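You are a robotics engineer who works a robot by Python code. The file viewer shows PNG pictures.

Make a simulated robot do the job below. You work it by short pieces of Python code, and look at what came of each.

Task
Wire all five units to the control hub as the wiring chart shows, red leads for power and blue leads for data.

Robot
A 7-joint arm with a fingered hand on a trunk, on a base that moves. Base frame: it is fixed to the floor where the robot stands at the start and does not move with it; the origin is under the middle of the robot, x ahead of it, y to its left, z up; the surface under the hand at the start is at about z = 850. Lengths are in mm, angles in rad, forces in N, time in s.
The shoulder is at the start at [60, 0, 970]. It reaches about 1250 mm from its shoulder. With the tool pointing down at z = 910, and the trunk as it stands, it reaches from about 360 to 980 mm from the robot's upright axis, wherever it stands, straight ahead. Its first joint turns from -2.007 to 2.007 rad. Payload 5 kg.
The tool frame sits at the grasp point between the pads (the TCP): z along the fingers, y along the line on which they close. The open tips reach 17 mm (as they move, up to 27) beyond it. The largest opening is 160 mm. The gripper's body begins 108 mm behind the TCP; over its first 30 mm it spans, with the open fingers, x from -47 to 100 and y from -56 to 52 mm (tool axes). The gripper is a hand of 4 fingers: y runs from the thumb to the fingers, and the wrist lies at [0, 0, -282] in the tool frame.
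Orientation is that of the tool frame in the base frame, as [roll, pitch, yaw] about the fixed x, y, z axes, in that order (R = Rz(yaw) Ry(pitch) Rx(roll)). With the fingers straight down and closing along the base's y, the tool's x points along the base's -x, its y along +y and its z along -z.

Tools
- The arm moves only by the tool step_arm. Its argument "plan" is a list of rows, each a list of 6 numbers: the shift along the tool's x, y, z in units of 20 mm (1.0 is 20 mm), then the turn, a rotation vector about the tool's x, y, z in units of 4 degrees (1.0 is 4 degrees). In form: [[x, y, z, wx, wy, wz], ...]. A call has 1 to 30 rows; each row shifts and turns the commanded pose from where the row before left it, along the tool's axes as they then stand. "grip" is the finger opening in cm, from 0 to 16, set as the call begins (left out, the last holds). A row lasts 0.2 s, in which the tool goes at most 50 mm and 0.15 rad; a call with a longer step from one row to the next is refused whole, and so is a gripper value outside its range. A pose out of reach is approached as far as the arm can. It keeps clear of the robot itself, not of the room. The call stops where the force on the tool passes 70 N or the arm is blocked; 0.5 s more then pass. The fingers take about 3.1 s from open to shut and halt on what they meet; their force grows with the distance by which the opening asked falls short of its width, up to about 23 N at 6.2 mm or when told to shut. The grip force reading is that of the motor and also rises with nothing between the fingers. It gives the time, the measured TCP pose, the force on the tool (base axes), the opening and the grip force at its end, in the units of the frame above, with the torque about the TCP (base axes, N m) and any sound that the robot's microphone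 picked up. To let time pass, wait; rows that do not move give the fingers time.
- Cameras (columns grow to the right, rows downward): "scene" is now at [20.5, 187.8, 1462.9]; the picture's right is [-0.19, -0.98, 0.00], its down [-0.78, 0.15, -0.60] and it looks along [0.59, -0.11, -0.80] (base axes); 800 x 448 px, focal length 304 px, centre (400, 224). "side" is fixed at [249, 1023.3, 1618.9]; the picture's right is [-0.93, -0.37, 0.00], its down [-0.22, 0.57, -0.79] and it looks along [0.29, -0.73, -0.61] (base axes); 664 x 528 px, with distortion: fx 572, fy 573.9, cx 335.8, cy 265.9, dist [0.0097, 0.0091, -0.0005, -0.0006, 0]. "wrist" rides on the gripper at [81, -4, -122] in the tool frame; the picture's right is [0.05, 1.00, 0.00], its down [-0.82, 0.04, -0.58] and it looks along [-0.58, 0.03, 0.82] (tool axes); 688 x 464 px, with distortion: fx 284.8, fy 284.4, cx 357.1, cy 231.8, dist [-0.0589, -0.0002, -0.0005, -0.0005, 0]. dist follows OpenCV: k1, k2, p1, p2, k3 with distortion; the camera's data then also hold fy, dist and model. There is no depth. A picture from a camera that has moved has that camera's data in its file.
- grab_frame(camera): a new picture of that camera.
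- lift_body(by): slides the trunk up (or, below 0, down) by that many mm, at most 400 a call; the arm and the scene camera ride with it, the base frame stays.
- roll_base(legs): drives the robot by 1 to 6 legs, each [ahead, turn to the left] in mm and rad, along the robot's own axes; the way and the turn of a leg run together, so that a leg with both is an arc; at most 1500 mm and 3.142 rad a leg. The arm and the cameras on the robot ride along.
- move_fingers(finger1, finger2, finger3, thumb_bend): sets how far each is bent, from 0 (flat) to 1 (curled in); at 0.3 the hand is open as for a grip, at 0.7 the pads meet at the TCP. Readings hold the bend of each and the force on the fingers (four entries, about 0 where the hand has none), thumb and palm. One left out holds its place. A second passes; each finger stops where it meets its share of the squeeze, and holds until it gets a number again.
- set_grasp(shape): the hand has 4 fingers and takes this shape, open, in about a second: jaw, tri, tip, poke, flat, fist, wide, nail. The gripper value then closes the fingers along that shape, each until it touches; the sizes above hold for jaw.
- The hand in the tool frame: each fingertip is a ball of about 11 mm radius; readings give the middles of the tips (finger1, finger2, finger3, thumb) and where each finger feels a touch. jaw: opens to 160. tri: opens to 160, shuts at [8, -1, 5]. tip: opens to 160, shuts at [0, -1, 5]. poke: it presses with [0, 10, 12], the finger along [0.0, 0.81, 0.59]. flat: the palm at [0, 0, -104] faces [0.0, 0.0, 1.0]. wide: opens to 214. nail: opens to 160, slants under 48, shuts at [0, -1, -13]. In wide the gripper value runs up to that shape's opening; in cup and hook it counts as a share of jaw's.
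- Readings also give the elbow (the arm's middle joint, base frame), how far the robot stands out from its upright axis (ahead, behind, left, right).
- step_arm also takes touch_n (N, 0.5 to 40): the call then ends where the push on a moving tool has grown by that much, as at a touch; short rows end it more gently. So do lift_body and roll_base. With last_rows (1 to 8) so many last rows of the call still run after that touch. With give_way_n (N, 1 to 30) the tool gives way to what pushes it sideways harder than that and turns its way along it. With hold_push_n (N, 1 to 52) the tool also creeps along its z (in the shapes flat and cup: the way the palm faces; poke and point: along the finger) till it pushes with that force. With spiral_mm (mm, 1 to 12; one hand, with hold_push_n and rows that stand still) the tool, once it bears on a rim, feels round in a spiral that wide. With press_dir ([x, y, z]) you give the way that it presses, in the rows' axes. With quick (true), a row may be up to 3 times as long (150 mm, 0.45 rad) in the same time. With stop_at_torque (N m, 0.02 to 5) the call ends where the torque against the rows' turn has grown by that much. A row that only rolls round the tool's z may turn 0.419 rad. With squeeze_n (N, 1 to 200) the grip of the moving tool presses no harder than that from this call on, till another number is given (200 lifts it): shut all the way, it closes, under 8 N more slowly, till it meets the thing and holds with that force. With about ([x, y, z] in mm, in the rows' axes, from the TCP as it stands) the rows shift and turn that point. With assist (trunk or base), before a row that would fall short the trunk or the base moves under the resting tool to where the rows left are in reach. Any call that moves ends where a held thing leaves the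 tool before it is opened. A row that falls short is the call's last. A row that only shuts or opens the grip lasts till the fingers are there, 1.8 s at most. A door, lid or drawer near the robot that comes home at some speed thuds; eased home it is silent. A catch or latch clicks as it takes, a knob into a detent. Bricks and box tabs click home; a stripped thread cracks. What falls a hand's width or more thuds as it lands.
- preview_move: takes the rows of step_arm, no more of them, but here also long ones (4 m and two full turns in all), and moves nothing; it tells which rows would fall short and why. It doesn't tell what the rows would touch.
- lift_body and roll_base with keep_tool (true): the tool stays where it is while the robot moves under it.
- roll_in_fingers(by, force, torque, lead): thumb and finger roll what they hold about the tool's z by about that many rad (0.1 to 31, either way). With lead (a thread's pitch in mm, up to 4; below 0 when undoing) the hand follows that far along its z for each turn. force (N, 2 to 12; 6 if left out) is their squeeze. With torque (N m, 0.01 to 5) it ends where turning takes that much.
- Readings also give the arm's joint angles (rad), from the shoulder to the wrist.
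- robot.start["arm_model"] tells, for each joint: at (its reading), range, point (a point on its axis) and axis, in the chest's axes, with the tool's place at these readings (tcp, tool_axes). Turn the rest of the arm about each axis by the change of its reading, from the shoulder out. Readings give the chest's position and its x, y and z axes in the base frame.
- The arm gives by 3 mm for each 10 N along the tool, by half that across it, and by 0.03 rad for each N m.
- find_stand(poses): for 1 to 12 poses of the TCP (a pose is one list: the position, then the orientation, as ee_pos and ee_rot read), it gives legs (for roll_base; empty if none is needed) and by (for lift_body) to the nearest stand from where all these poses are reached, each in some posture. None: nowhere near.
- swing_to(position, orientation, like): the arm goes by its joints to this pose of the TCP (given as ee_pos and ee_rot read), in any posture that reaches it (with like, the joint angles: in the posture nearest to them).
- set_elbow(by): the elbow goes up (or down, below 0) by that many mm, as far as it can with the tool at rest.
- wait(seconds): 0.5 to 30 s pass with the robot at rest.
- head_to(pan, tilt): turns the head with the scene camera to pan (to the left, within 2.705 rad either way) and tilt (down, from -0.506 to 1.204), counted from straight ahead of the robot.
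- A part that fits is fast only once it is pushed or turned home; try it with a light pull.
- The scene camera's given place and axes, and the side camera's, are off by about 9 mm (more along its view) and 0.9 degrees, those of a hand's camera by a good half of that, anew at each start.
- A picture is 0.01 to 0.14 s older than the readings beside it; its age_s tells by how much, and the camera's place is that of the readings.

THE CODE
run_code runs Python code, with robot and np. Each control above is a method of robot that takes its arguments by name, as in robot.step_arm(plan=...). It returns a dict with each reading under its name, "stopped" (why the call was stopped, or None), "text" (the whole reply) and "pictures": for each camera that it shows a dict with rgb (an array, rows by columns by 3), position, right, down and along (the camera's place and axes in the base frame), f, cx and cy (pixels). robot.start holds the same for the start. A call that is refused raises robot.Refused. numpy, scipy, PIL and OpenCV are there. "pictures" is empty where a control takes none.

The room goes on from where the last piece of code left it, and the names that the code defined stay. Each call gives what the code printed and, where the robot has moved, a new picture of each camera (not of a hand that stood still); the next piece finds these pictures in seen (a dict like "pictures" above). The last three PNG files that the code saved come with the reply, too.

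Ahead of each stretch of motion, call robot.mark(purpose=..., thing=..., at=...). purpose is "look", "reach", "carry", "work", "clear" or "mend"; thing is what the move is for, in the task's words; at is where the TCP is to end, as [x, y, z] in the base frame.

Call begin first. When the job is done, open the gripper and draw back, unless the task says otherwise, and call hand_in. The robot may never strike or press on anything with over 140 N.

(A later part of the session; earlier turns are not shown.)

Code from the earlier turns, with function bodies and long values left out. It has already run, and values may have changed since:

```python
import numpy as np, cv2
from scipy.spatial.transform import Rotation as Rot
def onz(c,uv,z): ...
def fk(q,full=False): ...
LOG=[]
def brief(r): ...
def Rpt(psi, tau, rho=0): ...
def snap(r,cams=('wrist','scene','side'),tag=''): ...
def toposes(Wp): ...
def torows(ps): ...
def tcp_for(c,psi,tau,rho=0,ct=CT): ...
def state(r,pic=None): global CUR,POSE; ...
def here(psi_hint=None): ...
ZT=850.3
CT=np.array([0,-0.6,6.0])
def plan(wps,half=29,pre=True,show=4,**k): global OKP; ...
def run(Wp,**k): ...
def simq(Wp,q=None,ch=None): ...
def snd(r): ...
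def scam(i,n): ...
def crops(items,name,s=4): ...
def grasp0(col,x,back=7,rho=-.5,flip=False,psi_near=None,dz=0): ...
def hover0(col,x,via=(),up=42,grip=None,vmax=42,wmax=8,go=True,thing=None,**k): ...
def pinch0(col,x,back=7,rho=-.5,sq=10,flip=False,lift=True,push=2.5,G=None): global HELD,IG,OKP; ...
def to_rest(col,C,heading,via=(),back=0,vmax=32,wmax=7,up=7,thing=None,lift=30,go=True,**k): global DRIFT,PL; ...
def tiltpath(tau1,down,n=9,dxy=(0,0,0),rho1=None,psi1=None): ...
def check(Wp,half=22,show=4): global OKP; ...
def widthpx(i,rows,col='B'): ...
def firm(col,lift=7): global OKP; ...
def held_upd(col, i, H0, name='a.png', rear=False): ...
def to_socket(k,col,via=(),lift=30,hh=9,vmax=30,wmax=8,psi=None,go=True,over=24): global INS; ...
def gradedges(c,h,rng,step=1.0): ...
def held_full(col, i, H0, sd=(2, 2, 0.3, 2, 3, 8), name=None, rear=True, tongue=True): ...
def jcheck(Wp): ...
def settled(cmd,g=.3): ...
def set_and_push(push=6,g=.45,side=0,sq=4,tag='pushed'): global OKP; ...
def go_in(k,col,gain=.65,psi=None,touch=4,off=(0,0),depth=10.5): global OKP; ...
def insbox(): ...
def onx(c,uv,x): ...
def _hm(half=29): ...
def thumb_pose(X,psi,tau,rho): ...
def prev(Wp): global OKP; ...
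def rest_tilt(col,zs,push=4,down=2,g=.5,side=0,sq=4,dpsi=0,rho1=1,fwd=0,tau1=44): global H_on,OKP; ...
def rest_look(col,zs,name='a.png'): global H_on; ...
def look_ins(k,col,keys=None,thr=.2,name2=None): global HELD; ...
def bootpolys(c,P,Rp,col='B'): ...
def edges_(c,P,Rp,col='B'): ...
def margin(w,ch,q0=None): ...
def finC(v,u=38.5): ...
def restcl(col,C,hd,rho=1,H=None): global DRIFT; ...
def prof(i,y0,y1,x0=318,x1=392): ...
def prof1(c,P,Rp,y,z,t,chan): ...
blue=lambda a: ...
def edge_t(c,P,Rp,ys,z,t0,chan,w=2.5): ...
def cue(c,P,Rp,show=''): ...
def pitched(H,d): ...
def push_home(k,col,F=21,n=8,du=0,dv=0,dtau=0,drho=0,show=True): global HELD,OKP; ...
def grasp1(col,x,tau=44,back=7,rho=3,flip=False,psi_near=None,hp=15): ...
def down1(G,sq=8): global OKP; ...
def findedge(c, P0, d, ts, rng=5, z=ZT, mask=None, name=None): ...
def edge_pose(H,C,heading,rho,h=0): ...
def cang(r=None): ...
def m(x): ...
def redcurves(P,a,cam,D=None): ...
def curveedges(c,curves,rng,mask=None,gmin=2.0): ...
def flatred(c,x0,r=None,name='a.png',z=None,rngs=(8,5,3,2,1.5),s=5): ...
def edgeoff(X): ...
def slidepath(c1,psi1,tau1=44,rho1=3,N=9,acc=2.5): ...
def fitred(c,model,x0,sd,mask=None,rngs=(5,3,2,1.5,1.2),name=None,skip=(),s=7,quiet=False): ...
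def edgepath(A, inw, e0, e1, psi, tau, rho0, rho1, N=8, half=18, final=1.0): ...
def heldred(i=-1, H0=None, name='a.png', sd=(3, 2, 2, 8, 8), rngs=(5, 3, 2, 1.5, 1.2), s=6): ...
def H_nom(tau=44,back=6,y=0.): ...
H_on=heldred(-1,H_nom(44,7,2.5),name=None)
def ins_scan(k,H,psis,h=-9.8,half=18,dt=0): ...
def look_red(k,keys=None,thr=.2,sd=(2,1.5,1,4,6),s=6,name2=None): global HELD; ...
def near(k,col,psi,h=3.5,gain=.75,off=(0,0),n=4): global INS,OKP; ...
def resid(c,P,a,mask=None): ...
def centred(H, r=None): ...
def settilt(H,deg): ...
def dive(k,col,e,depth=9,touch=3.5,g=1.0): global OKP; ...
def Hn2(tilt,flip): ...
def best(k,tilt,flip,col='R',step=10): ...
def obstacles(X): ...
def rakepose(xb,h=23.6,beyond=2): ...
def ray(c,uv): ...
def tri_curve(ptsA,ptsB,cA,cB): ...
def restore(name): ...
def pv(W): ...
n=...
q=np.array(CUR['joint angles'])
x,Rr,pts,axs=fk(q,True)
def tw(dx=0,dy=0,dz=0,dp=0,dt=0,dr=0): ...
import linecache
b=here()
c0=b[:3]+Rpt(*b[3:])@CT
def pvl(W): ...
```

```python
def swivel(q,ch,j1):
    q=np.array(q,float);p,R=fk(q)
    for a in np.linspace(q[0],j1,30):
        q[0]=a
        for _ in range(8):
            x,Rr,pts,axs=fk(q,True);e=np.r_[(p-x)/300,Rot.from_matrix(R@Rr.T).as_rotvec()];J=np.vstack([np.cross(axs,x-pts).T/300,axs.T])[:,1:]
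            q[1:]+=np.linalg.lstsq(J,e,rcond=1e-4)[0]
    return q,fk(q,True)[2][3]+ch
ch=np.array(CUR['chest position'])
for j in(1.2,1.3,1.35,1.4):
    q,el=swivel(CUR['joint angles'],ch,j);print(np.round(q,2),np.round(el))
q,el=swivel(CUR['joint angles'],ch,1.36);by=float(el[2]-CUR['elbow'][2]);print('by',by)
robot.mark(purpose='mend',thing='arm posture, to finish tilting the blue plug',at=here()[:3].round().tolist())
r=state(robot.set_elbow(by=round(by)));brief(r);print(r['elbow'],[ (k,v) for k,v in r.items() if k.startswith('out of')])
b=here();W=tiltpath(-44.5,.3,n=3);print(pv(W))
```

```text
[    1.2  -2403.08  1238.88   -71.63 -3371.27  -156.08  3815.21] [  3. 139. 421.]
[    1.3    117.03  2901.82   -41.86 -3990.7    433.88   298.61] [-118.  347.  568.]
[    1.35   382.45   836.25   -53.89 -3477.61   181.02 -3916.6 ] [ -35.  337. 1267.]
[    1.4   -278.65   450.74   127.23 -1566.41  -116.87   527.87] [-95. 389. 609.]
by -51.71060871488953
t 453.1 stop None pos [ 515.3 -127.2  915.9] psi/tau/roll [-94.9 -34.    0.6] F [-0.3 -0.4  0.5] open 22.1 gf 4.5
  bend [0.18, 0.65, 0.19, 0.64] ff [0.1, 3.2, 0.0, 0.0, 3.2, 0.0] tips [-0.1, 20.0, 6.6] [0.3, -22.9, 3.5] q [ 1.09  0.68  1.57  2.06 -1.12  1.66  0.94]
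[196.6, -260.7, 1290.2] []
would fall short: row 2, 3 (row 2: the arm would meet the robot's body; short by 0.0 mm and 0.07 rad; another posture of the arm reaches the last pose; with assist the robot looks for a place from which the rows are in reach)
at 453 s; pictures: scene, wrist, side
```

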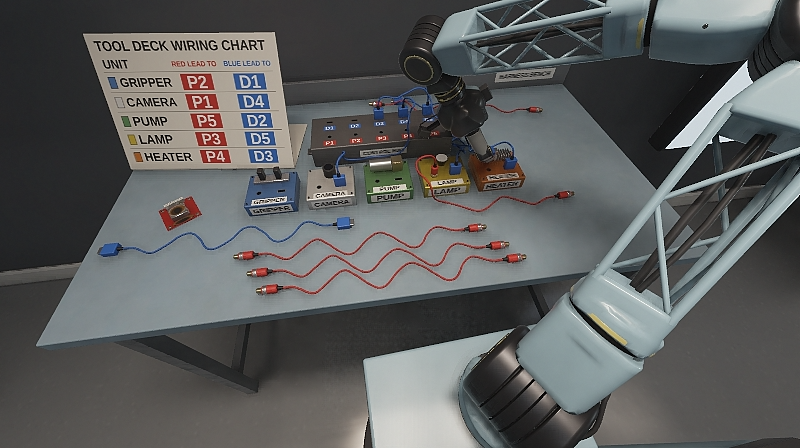

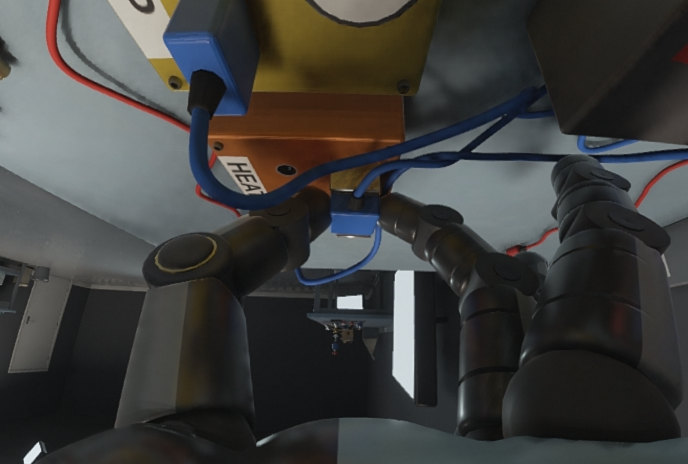

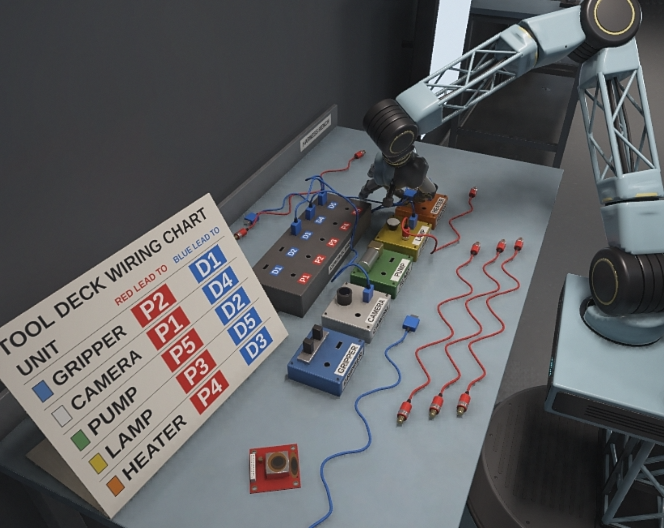

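```python
del swivel
robot.mark(purpose='carry',thing='blue lead',at=(here()[:3]+[0,0,7]).round().tolist())
firm('B');HELD=held_full('B',-1,H_on,sd=(.7,2,2,4,3,8),tongue=False,name=None)
snap(CUR)
crops([(LOG[-1]['side'],(215,130,480,290)),],'a.png',6)
crops([(LOG[-1]['scene'],(350,60,570,200)),],'b.png',7)
```

```text
t 455.6 stop None pos [ 515.1 -125.2  921.8] psi/tau/roll [-94.9 -33.9   0.6] F [-0.03  0.11  0.02] open 135.7 gf 20.3
  bend [0.02, 0.66, 0.05, 0.64] ff [0.0, 20.2, 0.0, 0.0, 20.3, 0.1] tips [0.1, 19.0, 5.8] [-0.2, -21.4, 3.4] q [ 1.1   0.67  1.58  2.05 -1.11  1.66  0.92]
[None, [0.2, 12.8, 5.2], None, [-0.7, -13.8, 4.2]]
full [ 0.02 -0.15  0.35 -0.95  0.31 -0.47 -0.  ] held [-6.61 -2.41  9.89] axis [-0.85 -0.03  0.53] w [-0.02  1.    0.03] 47 0 err 0.12
at 456 s; pictures: scene, wrist, side, a.png, b.png
```

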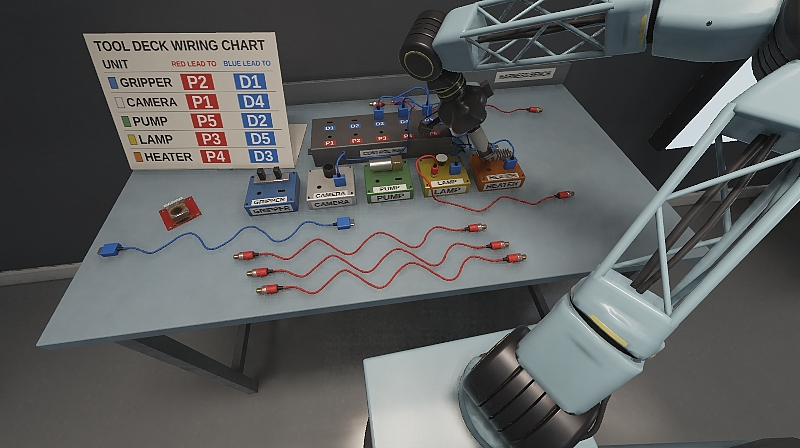

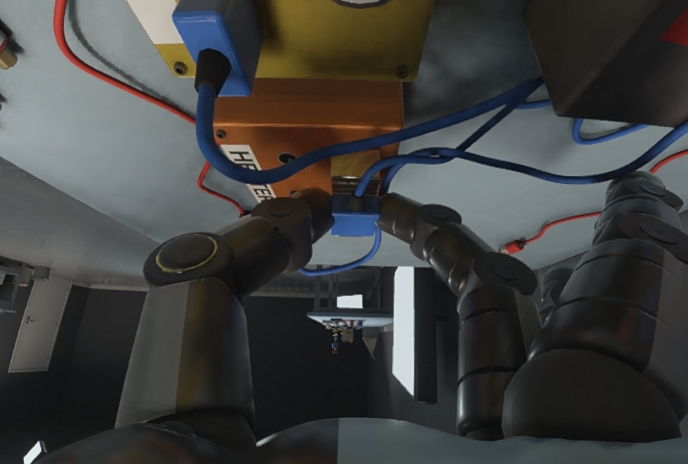

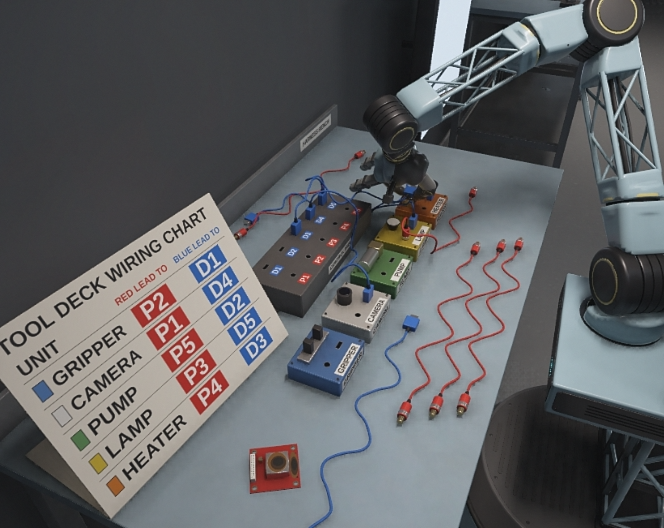

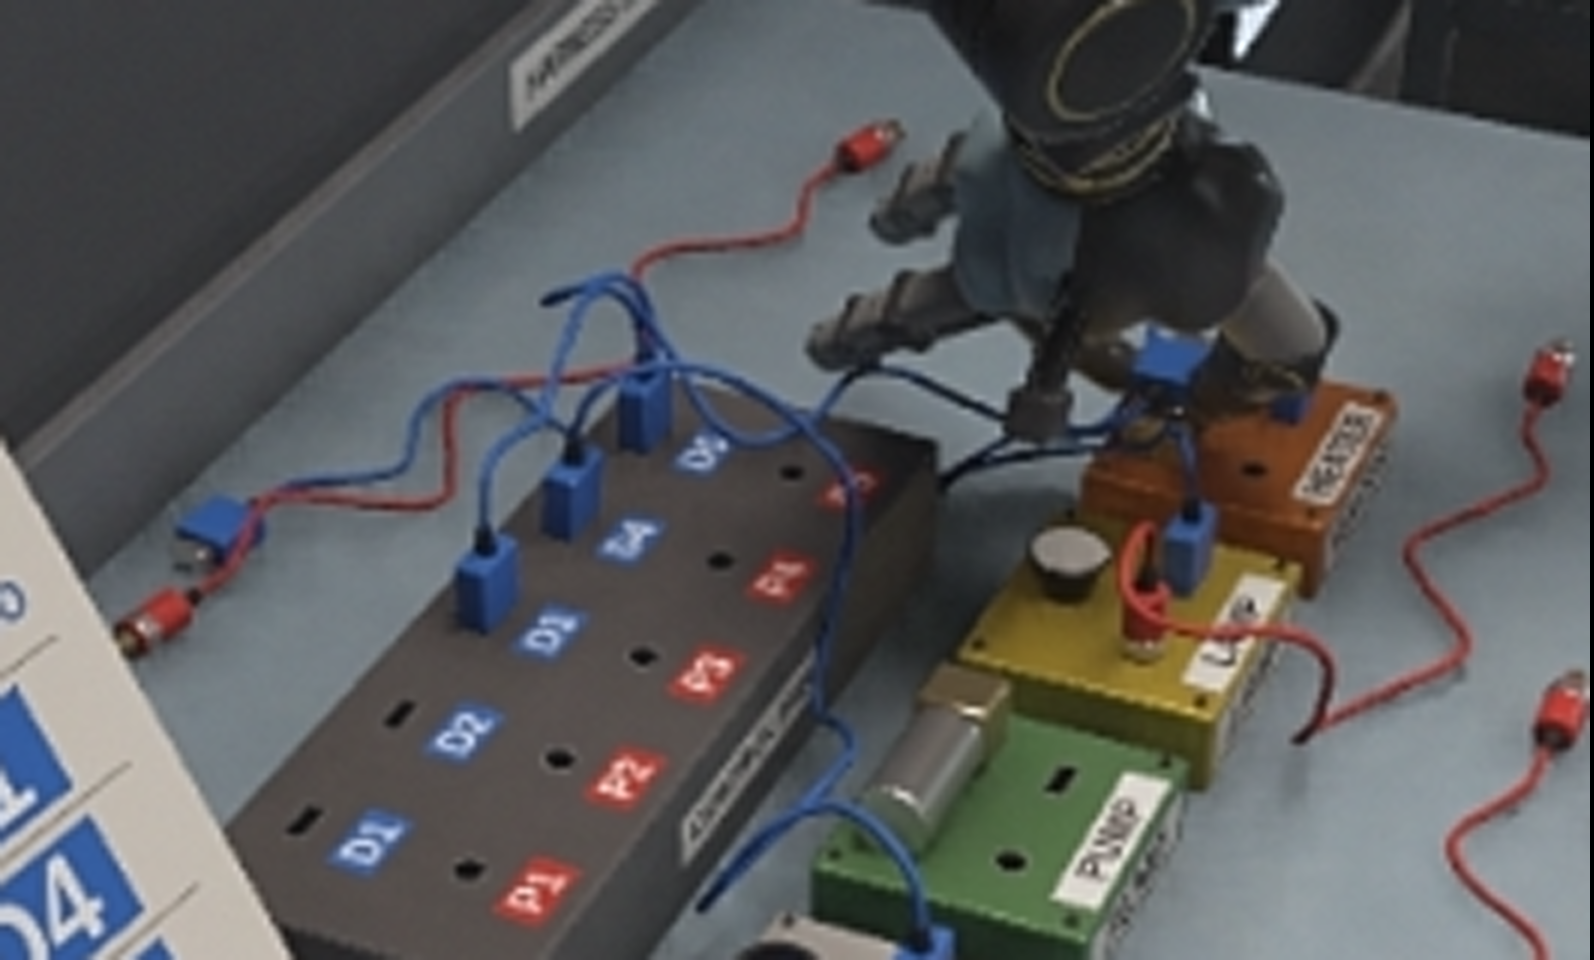

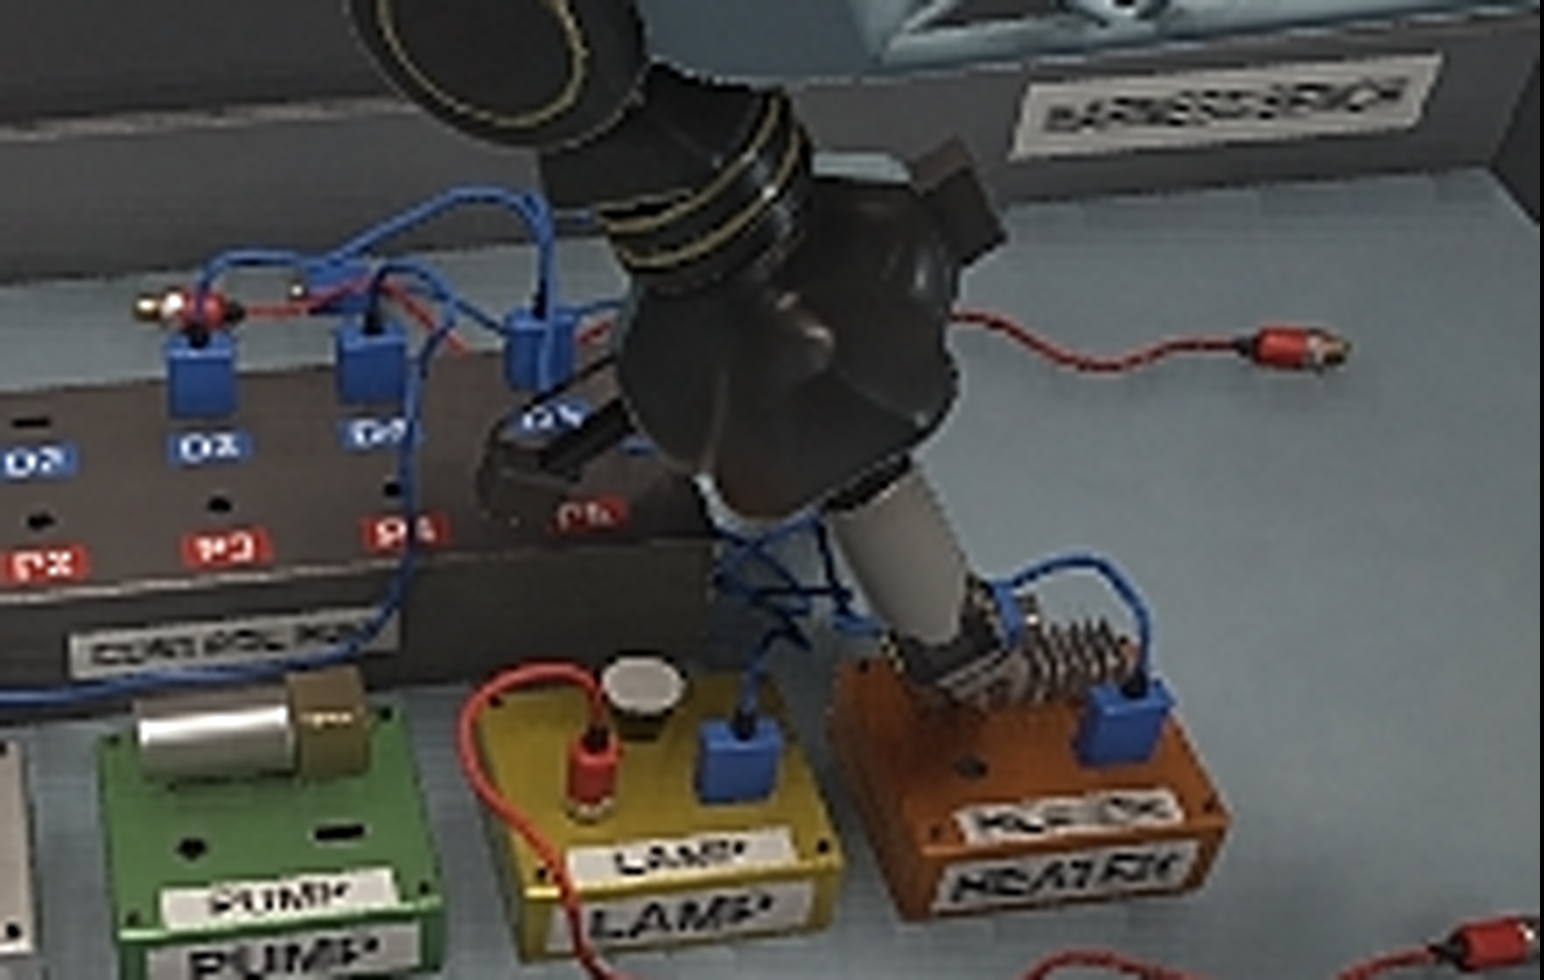

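```python
b=here()
W=plan([b+[-2,-4,35,0,3,0],[535,-200,985,-98,-22,0],[560,-330,985,-105,-15,0]],22,vmax=26,wmax=5,blend=30);jcheck(W)
robot.mark(purpose='carry',thing='blue lead: draw its far end out from behind the hub',at=W[-1][:3].round().tolist())
r=run(W,tag='pull1');print(r.get('touch'))
crops([(LOG[-1]['side'],(215,90,480,250)),],'a.png',6)
crops([(LOG[-1]['scene'],(350,60,600,200)),],'b.png',6)
```

```text
clear: feat h/f2 4.6@0, feat h/thumb 5.8@0, feat h/nail 14.4@0, unit h/nail 15.7@0
12 rows; every row is in reach
joint margins [0.57 0.98 0.86 0.51 1.75 0.3  2.08] j2min 0.67 ikerr 0.000 end [ 1.38  0.86  1.64  1.65 -1.08  1.7   0.54]
t 458.6 stop None pos [ 558.7 -329.2  988.2] psi/tau/roll [-105.1  -15.3    0.1] F [-0.8 -0.2  0.5] open 137.2 gf 22.0
  bend [0.0, 0.67, 0.04, 0.65] ff [0.0, 21.6, 0.0, 0.0, 21.9, 0.0] tips [-0.1, 18.2, 5.2] [0.3, -20.8, 2.0] q [ 1.37  0.85  1.64  1.65 -1.08  1.71  0.54]
  miss [ 0.2   0.33  1.77 -0.12 -0.32  0.03] []
[None, [-0.5, 13.2, 4.3], None, [-0.5, -12.8, 3.5]]
at 459 s; pictures: scene, wrist, side, a.png, b.png
```

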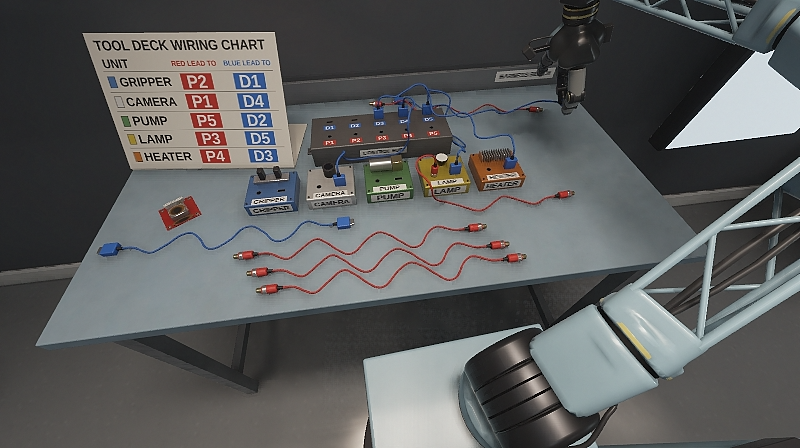

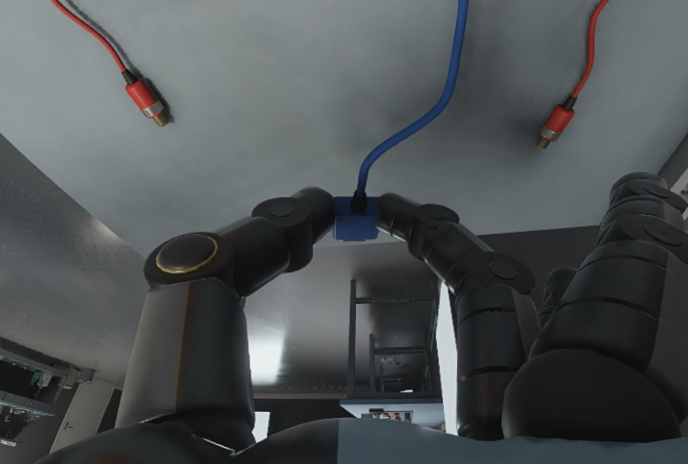

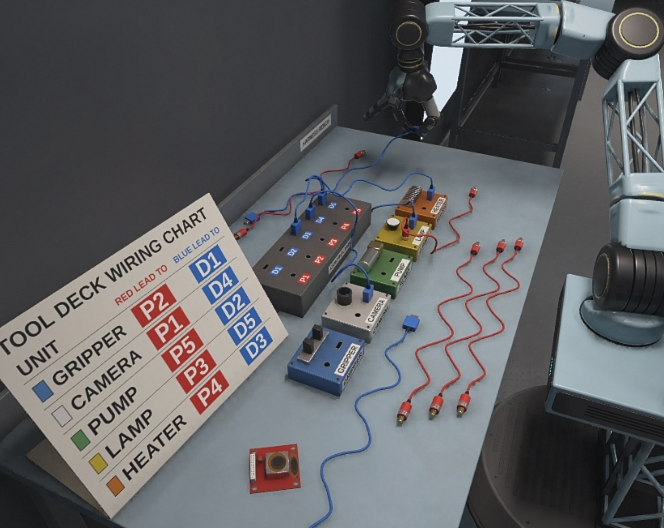

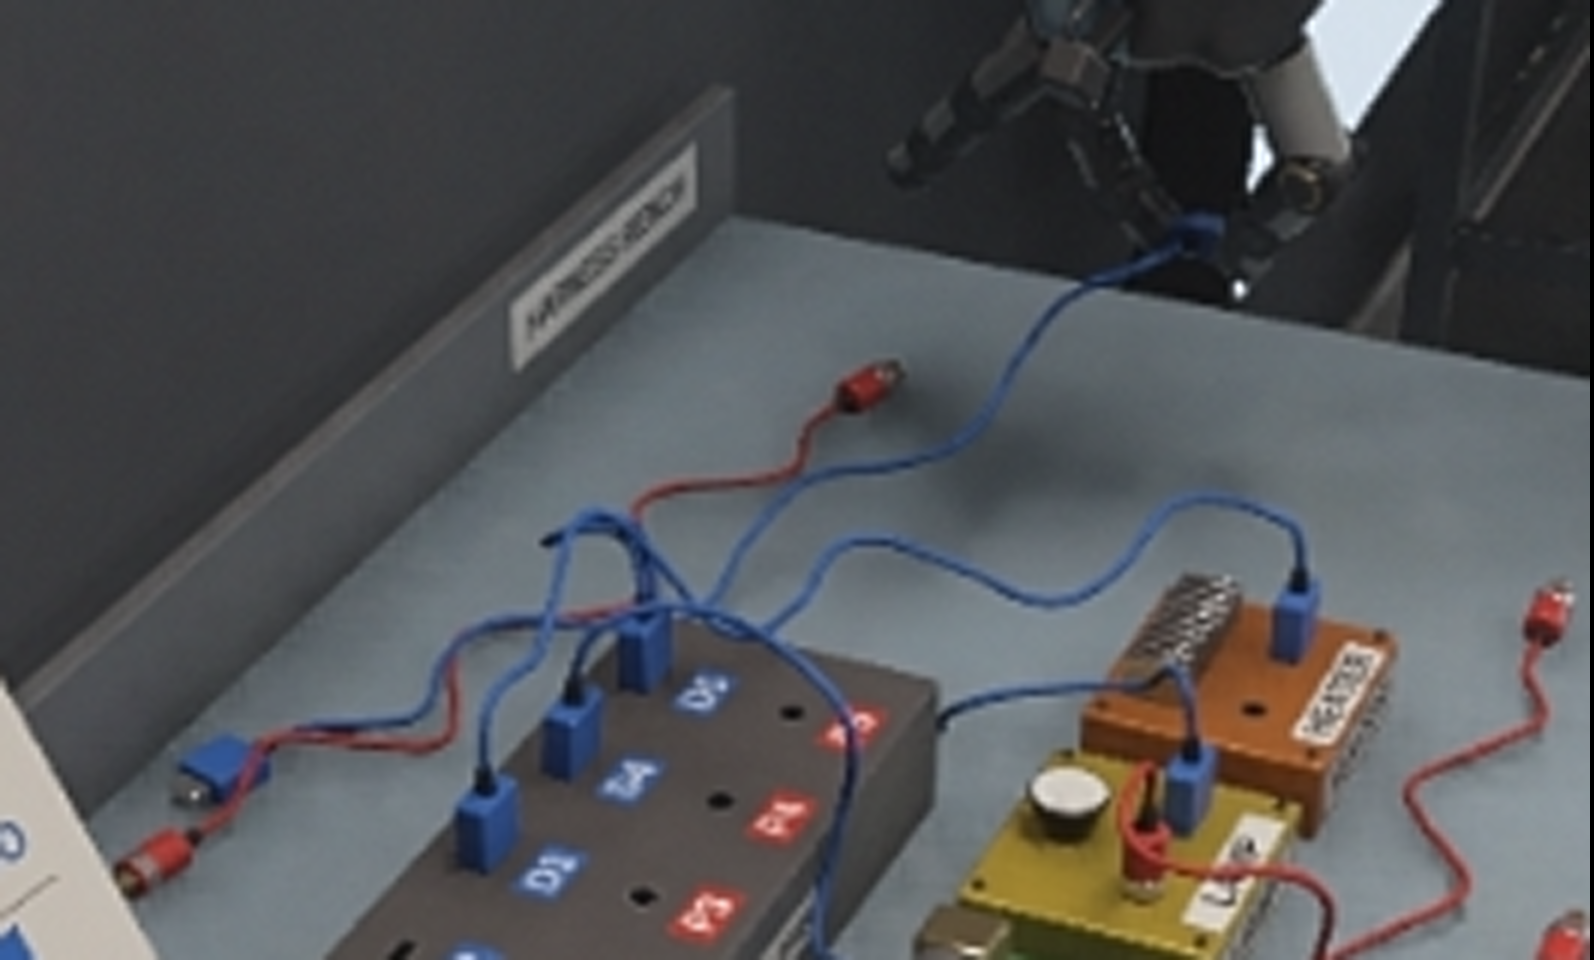

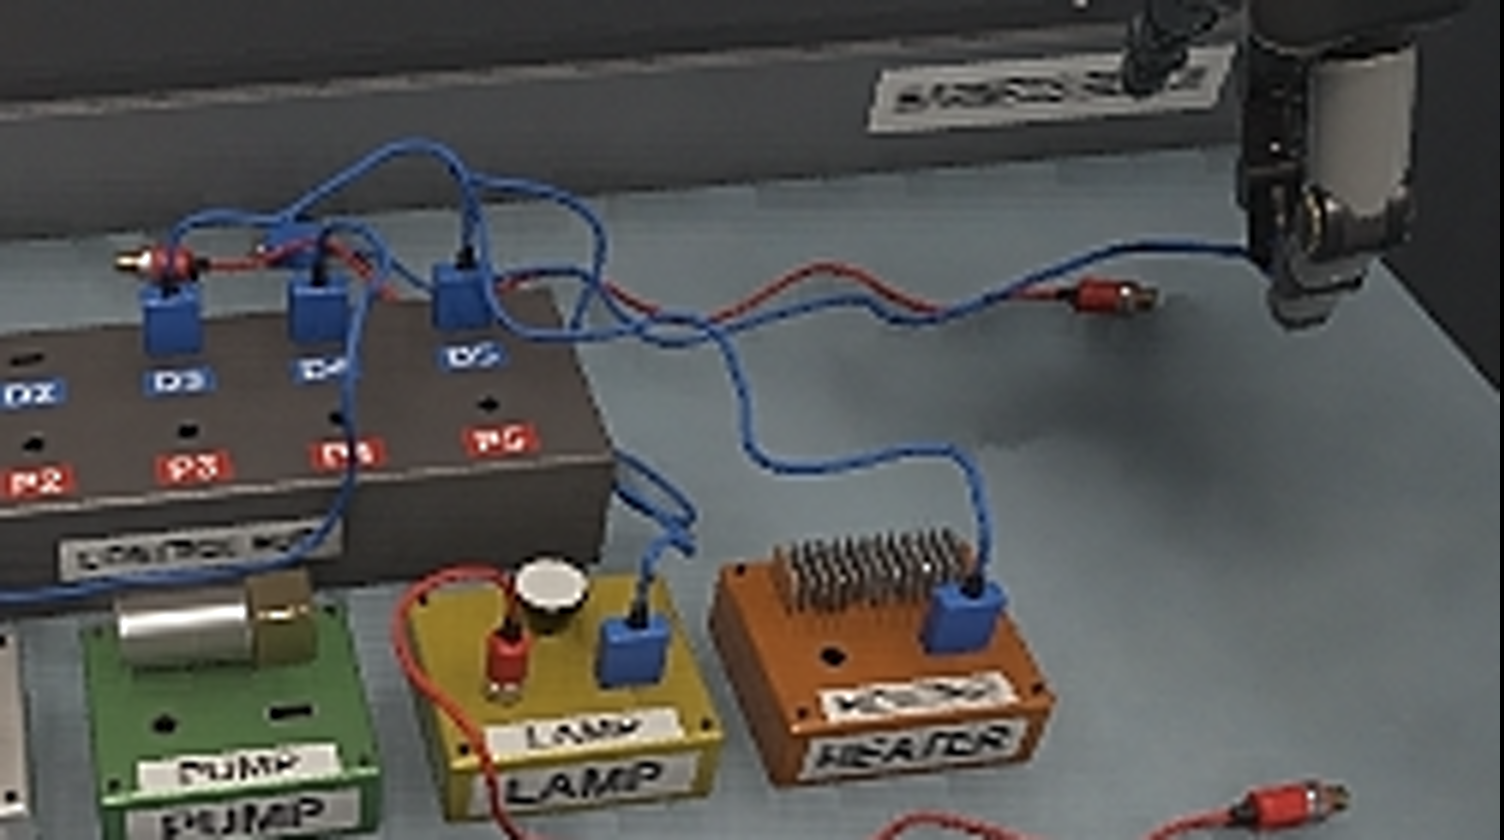

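```python
print(onz(scam(-1,'side'),(548,170),0),onz(scam(-1,'side'),(452,155),0))
W=plan([[520,-500,960,-115,-15,0],[385,-665,945,-125,-15,0]],22,vmax=26,wmax=5,blend=40);jcheck(W)
robot.mark(purpose='carry',thing='blue lead: draw its far end out from behind the hub',at=W[-1][:3].round().tolist())
r=run(W,tag='pull2');print(r.get('touch'),r['elbow'])
crops([(LOG[-1]['side'],(215,90,560,250)),],'a.png',5)
crops([(LOG[-1]['scene'],(350,60,700,200)),],'b.png',5)
```

```text
[  177.58 -2169.85     0.  ] [  735.04 -2154.97     0.  ]
clear: table/nail 85.2@11, table/thumb 89.1@11, table/f2 90.3@10, table/f1 102.1@10
18 rows; every row is in reach
joint margins [0.25 1.17 0.93 0.91 1.62 0.3  2.46] j2min 0.85 ikerr 0.000 end [ 1.7   0.99  1.5   1.38 -1.24  1.68  0.26]
t 465.8 stop None pos [ 386.5 -667.3  943.9] psi/tau/roll [-124.8  -14.8    0.1] F [ 0.7 -0.3 -0.1] open 137.2 gf 22.3
  bend [0.0, 0.67, 0.04, 0.65] ff [0.1, 21.7, 0.0, 0.1, 21.8, 0.1] tips [-0.1, 18.2, 5.2] [0.3, -20.8, 2.0] q [ 1.69  1.    1.5   1.38 -1.25  1.69  0.26]
  miss [ 0.3  -1.83 -1.81  0.14  0.08  0.09] []
[None, [-0.2, 14.2, 5.1], None, [0.5, -11.8, 3.2]] [7.1, -425.3, 1170.7]
at 466 s; pictures: scene, wrist, side, a.png, b.png
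```

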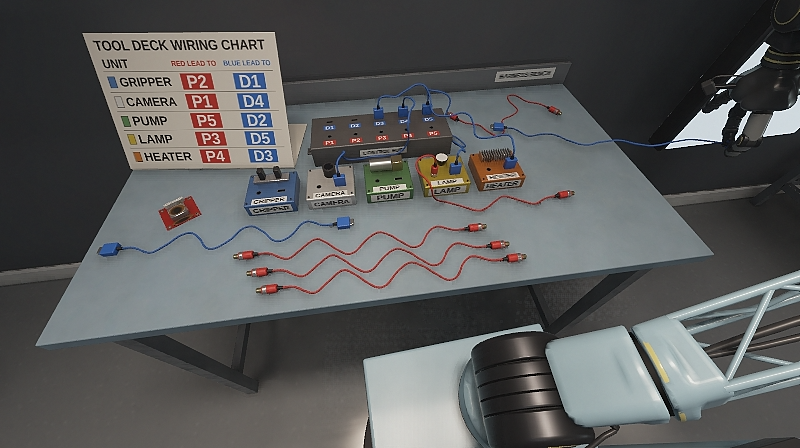

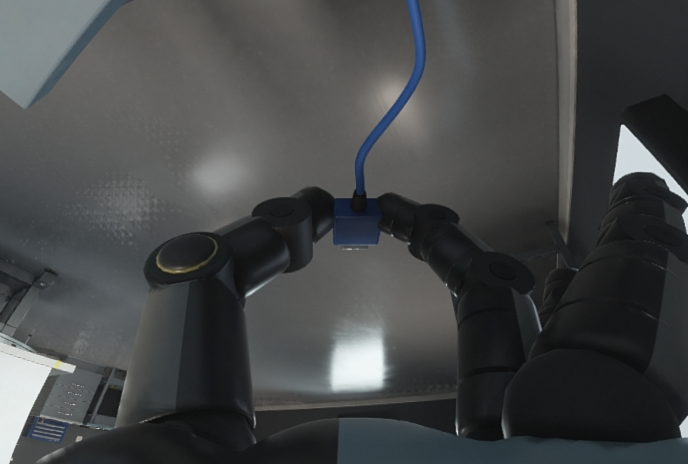

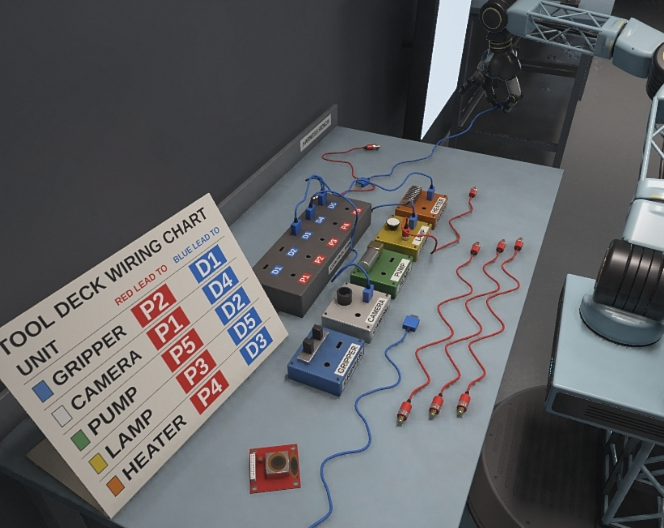

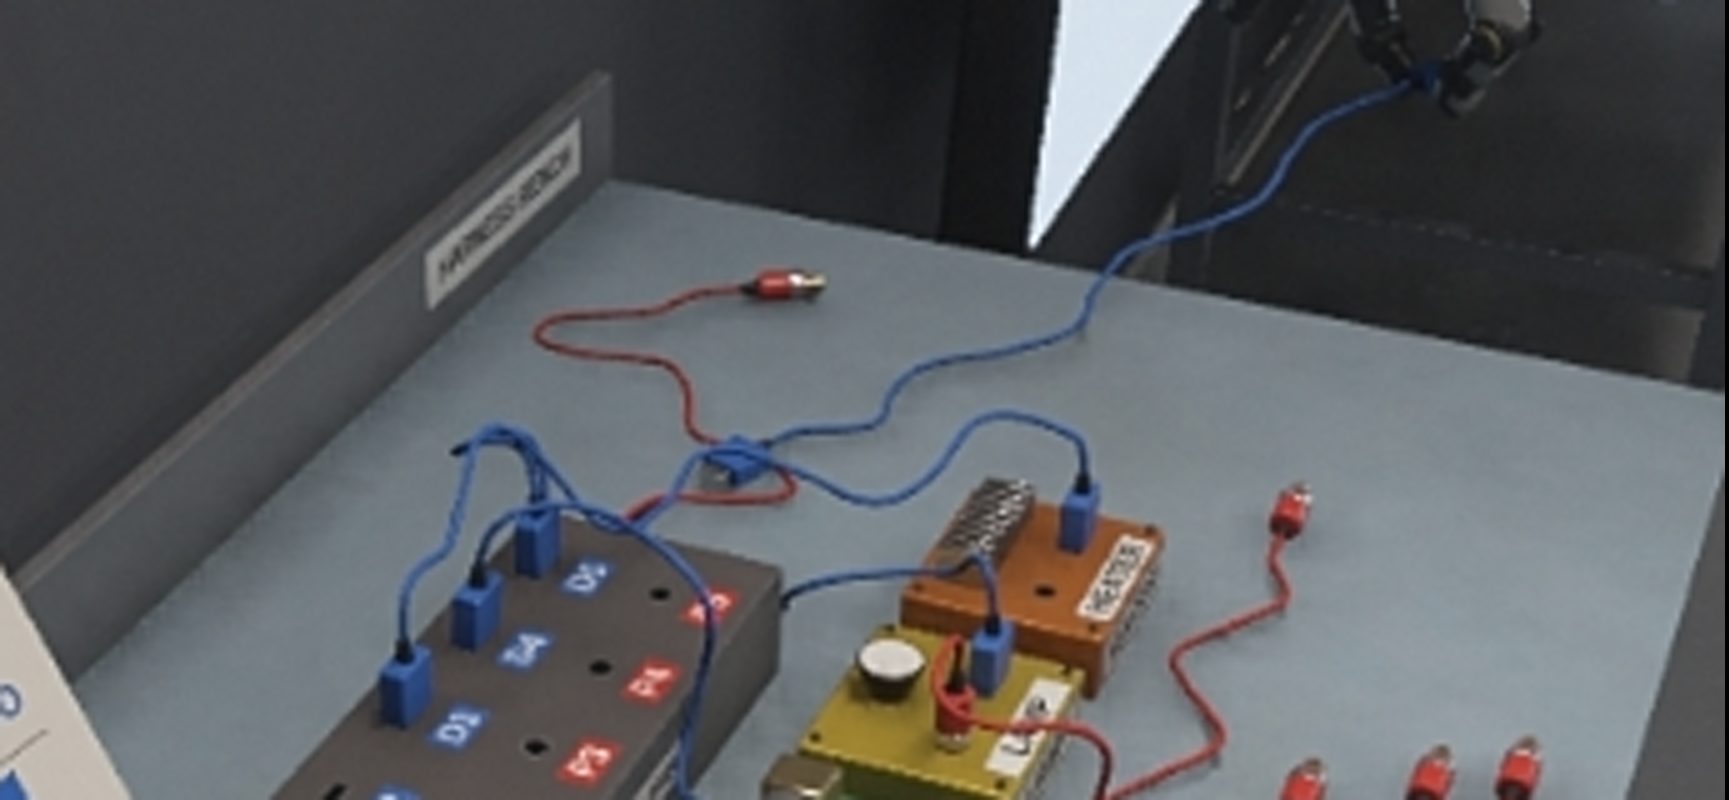

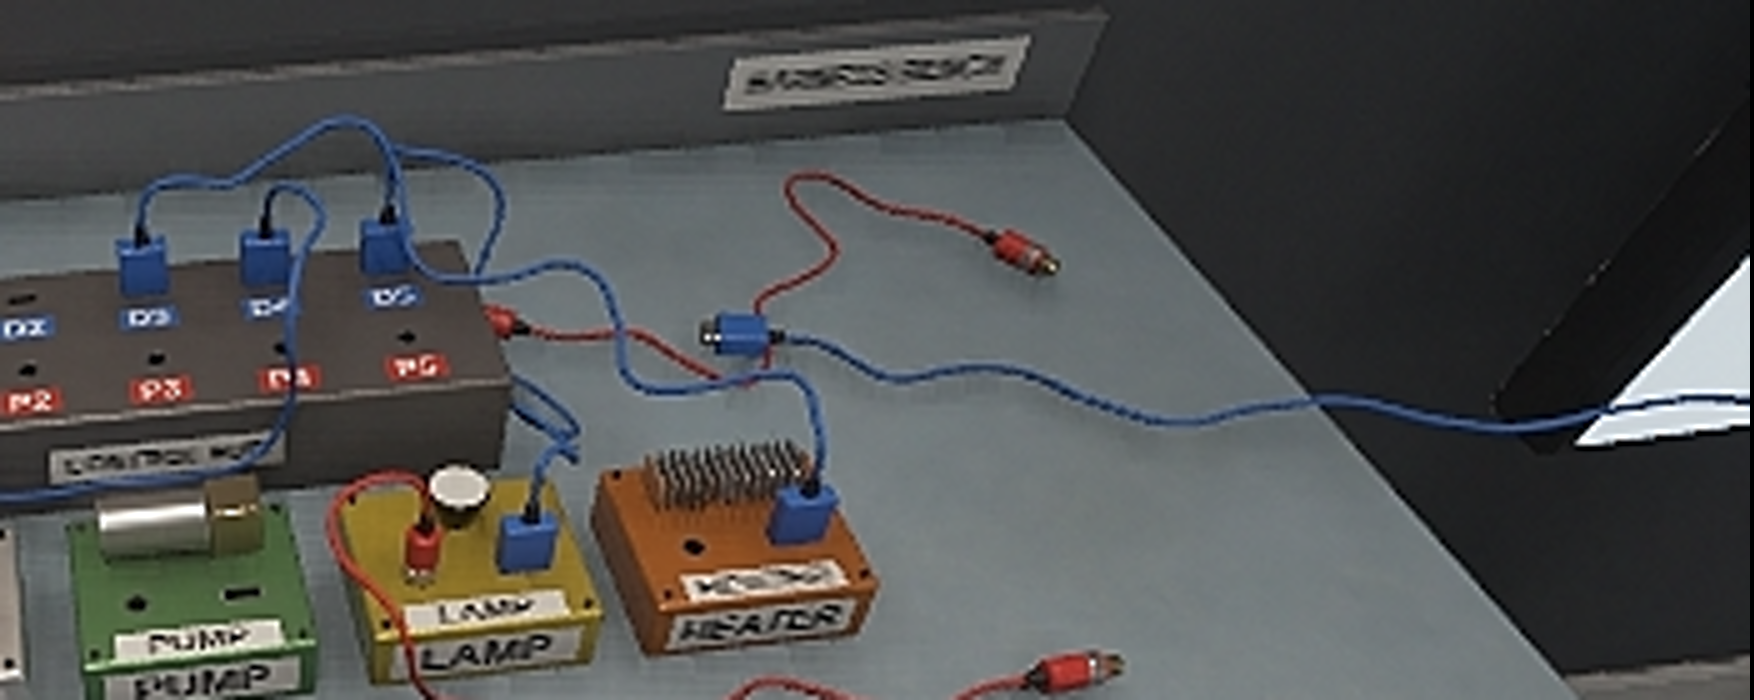

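```python
sc=scam(-1,'scene');print('B5a',onz(sc,(498,126.5),ZT+7),'R5a',onz(sc,(451,124.5),ZT+8),'R5b',onz(sc,(553,110),ZT+8))
W=plan([[395,-650,1060,-128,-12,0],[385,-655,1160,-130,-8,0]],22,vmax=24,wmax=5,blend=30);jcheck(W)
robot.mark(purpose='carry',thing='blue lead: draw its far end clear of the red cable',at=W[-1][:3].round().tolist())
r=run(W,tag='pull3');print(r.get('touch'),r['elbow'])
crops([(LOG[-1]['side'],(290,110,480,230)),(LOG[-1]['scene'],(430,80,600,200))],'a.png',5)
```

```text
B5a [ 669.47 -242.17  857.3 ] R5a [ 704.75 -110.52  858.3 ] R5b [ 713.02 -438.97  858.3 ]
clear: table/thumb 141.9@0, table/nail 142.7@0, table/f2 163.4@0, table/cam 174.7@0
12 rows; every row is in reach
joint margins [0.25 1.17 1.02 0.8  1.61 0.   2.74] j2min 0.85 ikerr 0.000 end [ 1.51  0.85  1.52  0.84 -1.12  2.01  0.07]
t 471.9 stop None pos [ 387.  -655.4 1160.9] psi/tau/roll [-129.9   -8.3   -0.4] F [-0.8  0.1  1.2] open 137.2 gf 22.3
  bend [0.0, 0.67, 0.04, 0.65] ff [0.0, 21.8, 0.0, 0.0, 21.9, 0.0] tips [-0.1, 18.2, 5.2] [0.3, -20.8, 2.0] q [ 1.45  0.74  1.21  0.81 -0.89  1.92 -0.01]
  miss [ 1.38  0.53  2.16  0.08 -0.42 -0.35] []
[None, [0.3, 13.6, 3.8], None, [-0.1, -12.2, 3.7]] [93.2, -344.5, 1259.9]
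at 472 s; pictures: scene, wrist, side, a.png
```

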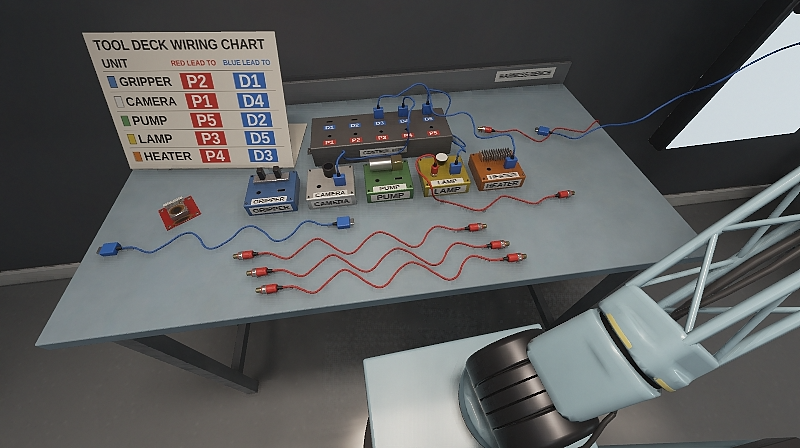

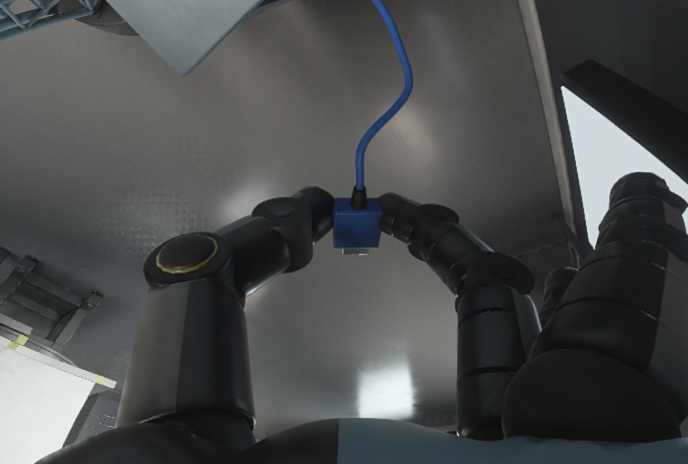

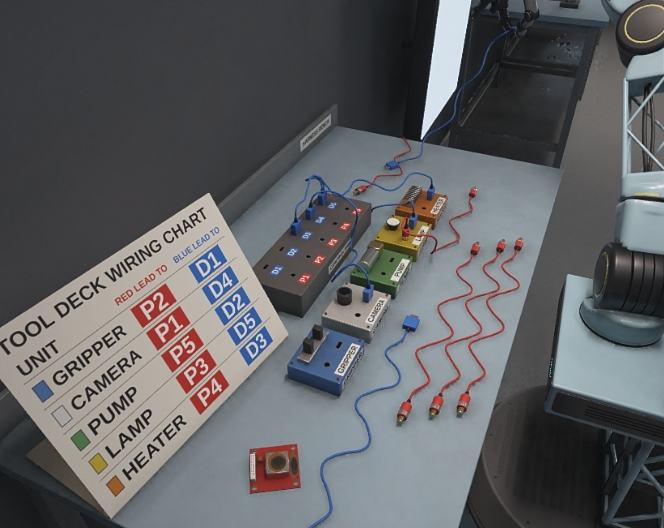

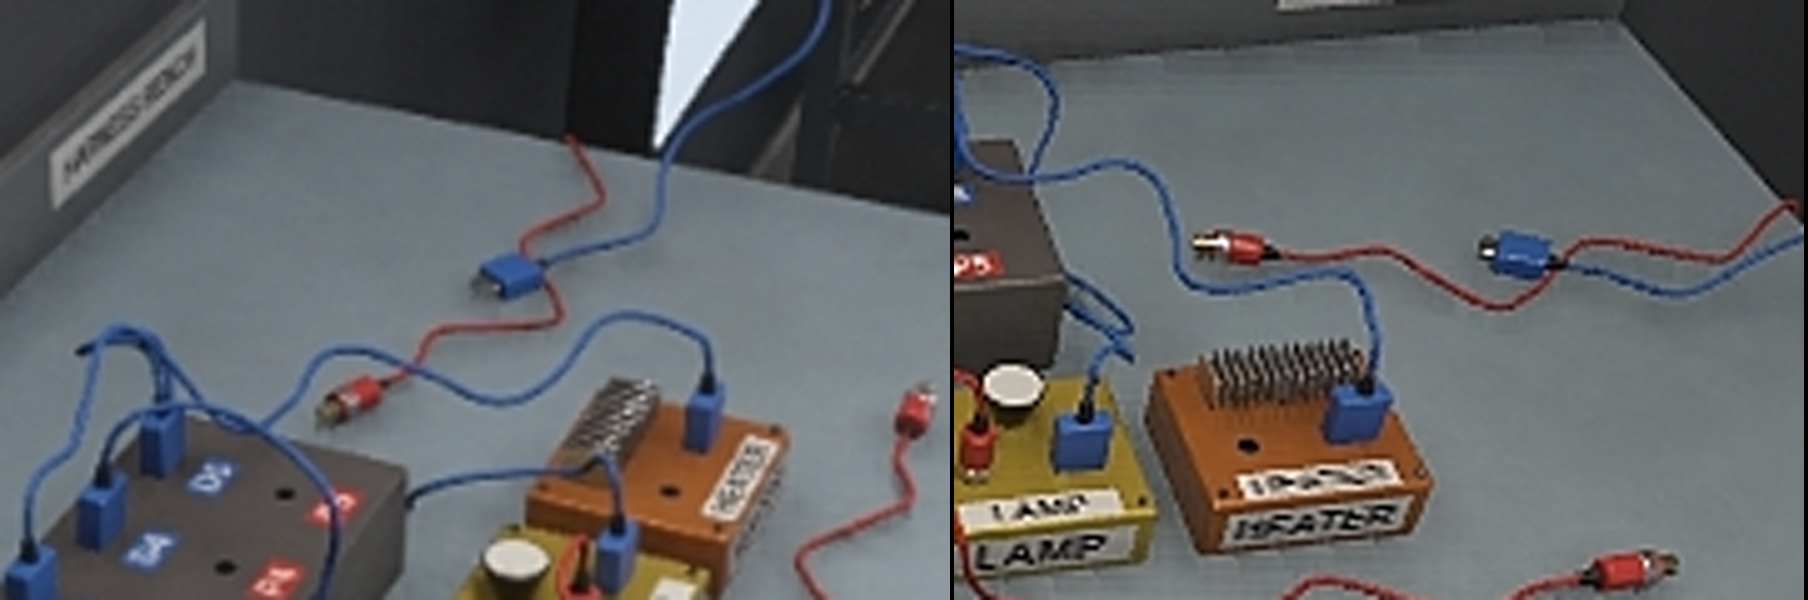

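```python
snap(CUR,tag='check')
A,B=LOG[-2],LOG[-1]
def redc(c,box):
    im=c['rgb'][box[1]:box[3],box[0]:box[2]].astype(float);m=np.clip(im[...,0]-im[...,1]-35,0,None);yy,xx=np.mgrid[box[1]:box[3],box[0]:box[2]];return np.array([(m*xx).sum(),(m*yy).sum()])/m.sum()
for c in(A['scene'],seen['scene'],B['scene']): print(redc(c,(474,123,494,135)))
for c in(A['side'],seen['side'],B['side']): print(redc(c,(350,183,367,197)))
sc=scam(-1,'scene');print('B5a',onz(sc,(544,131),ZT+7),'R5a',onz(sc,(487,129.5),ZT+8),'edge',onz(sc,(597,121),ZT+2))
for t in(44,55):
    H=held_full('B',-1,settilt(HELD,t),sd=(.7,2,2,4,3,10),tongue=True,name='a.png')
crops([(LOG[-1]['scene'],(465,105,615,150))],'b.png',10)
```

```text
[488.01 129.08]
[488.05 129.09]
[488.36 129.19]
[362.72 187.52]
[362.75 187.53]
[362.9 187.4]
B5a [ 622.01 -362.12  857.3 ] R5a [ 659.99 -204.21  858.3 ] edge [ 641.13 -545.13  852.3 ]
full [ 0.02  0.02  0.62 -2.32  0.39  1.07  0.01] held [-6.03 -2.34 10.84] axis [-0.71 -0.03  0.71] w [0.02 1.   0.05] 6 0 err 0.07
full [-0.   -0.01 -0.05 -2.89  0.18 -0.1  -0.  ] held [-4.55 -2.41 12.17] axis [-0.57 -0.03  0.82] w [0.03 1.   0.06] 14 0 err 0.06
at 475 s; pictures: a.png, b.png
```

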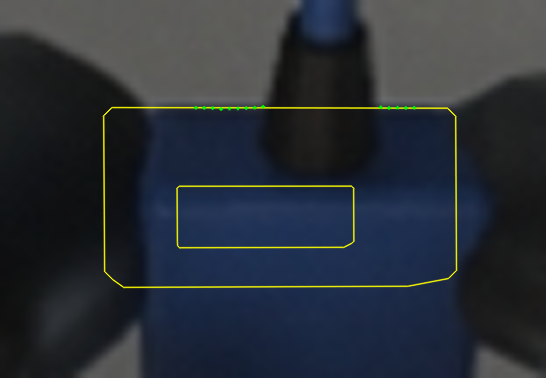

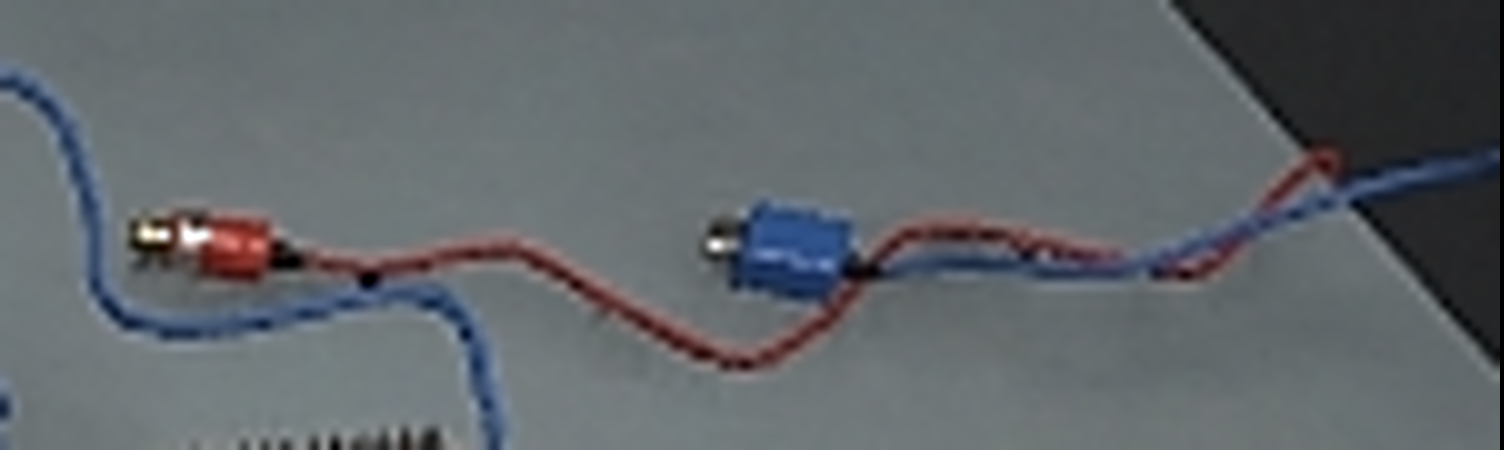

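```python
r=state(robot.wait(seconds=3));snap(r,tag='wait')
for L in LOG[-3:]: print(L['r']['time_s'],redc(L['scene'],(474,123,496,135)),redc(L['side'],(350,183,368,197)))
for t in(5,15):
    H=held_full('B',-1,settilt(HELD,t),sd=(.7,2,2,4,3,10),tongue=True,name='a.png')
crops([(LOG[-1]['scene'],(465,105,615,150))],'b.png',10)
```

```text
471.9 [488.01 129.08] [362.72 187.52]
471.9 [488.36 129.19] [362.9 187.4]
480.7 [488.71 130.5 ] [364.93 188.2 ]
full [ 0.49  2.32  0.52 -2.71  1.89 -8.23  0.3 ] held [-8.3   0.33  4.91] axis [-1.    0.02 -0.05] w [0.02 1.   0.08] 73 17 err 0.12
full [-0.02  1.94  3.15 -6.2   3.49  3.3  -0.37] held [-8.3   0.12  5.15] axis [-0.95  0.03  0.32] w [0.07 0.99 0.12] 52 21 err 0.33
at 481 s; pictures: scene, wrist, side, a.png, b.png
```

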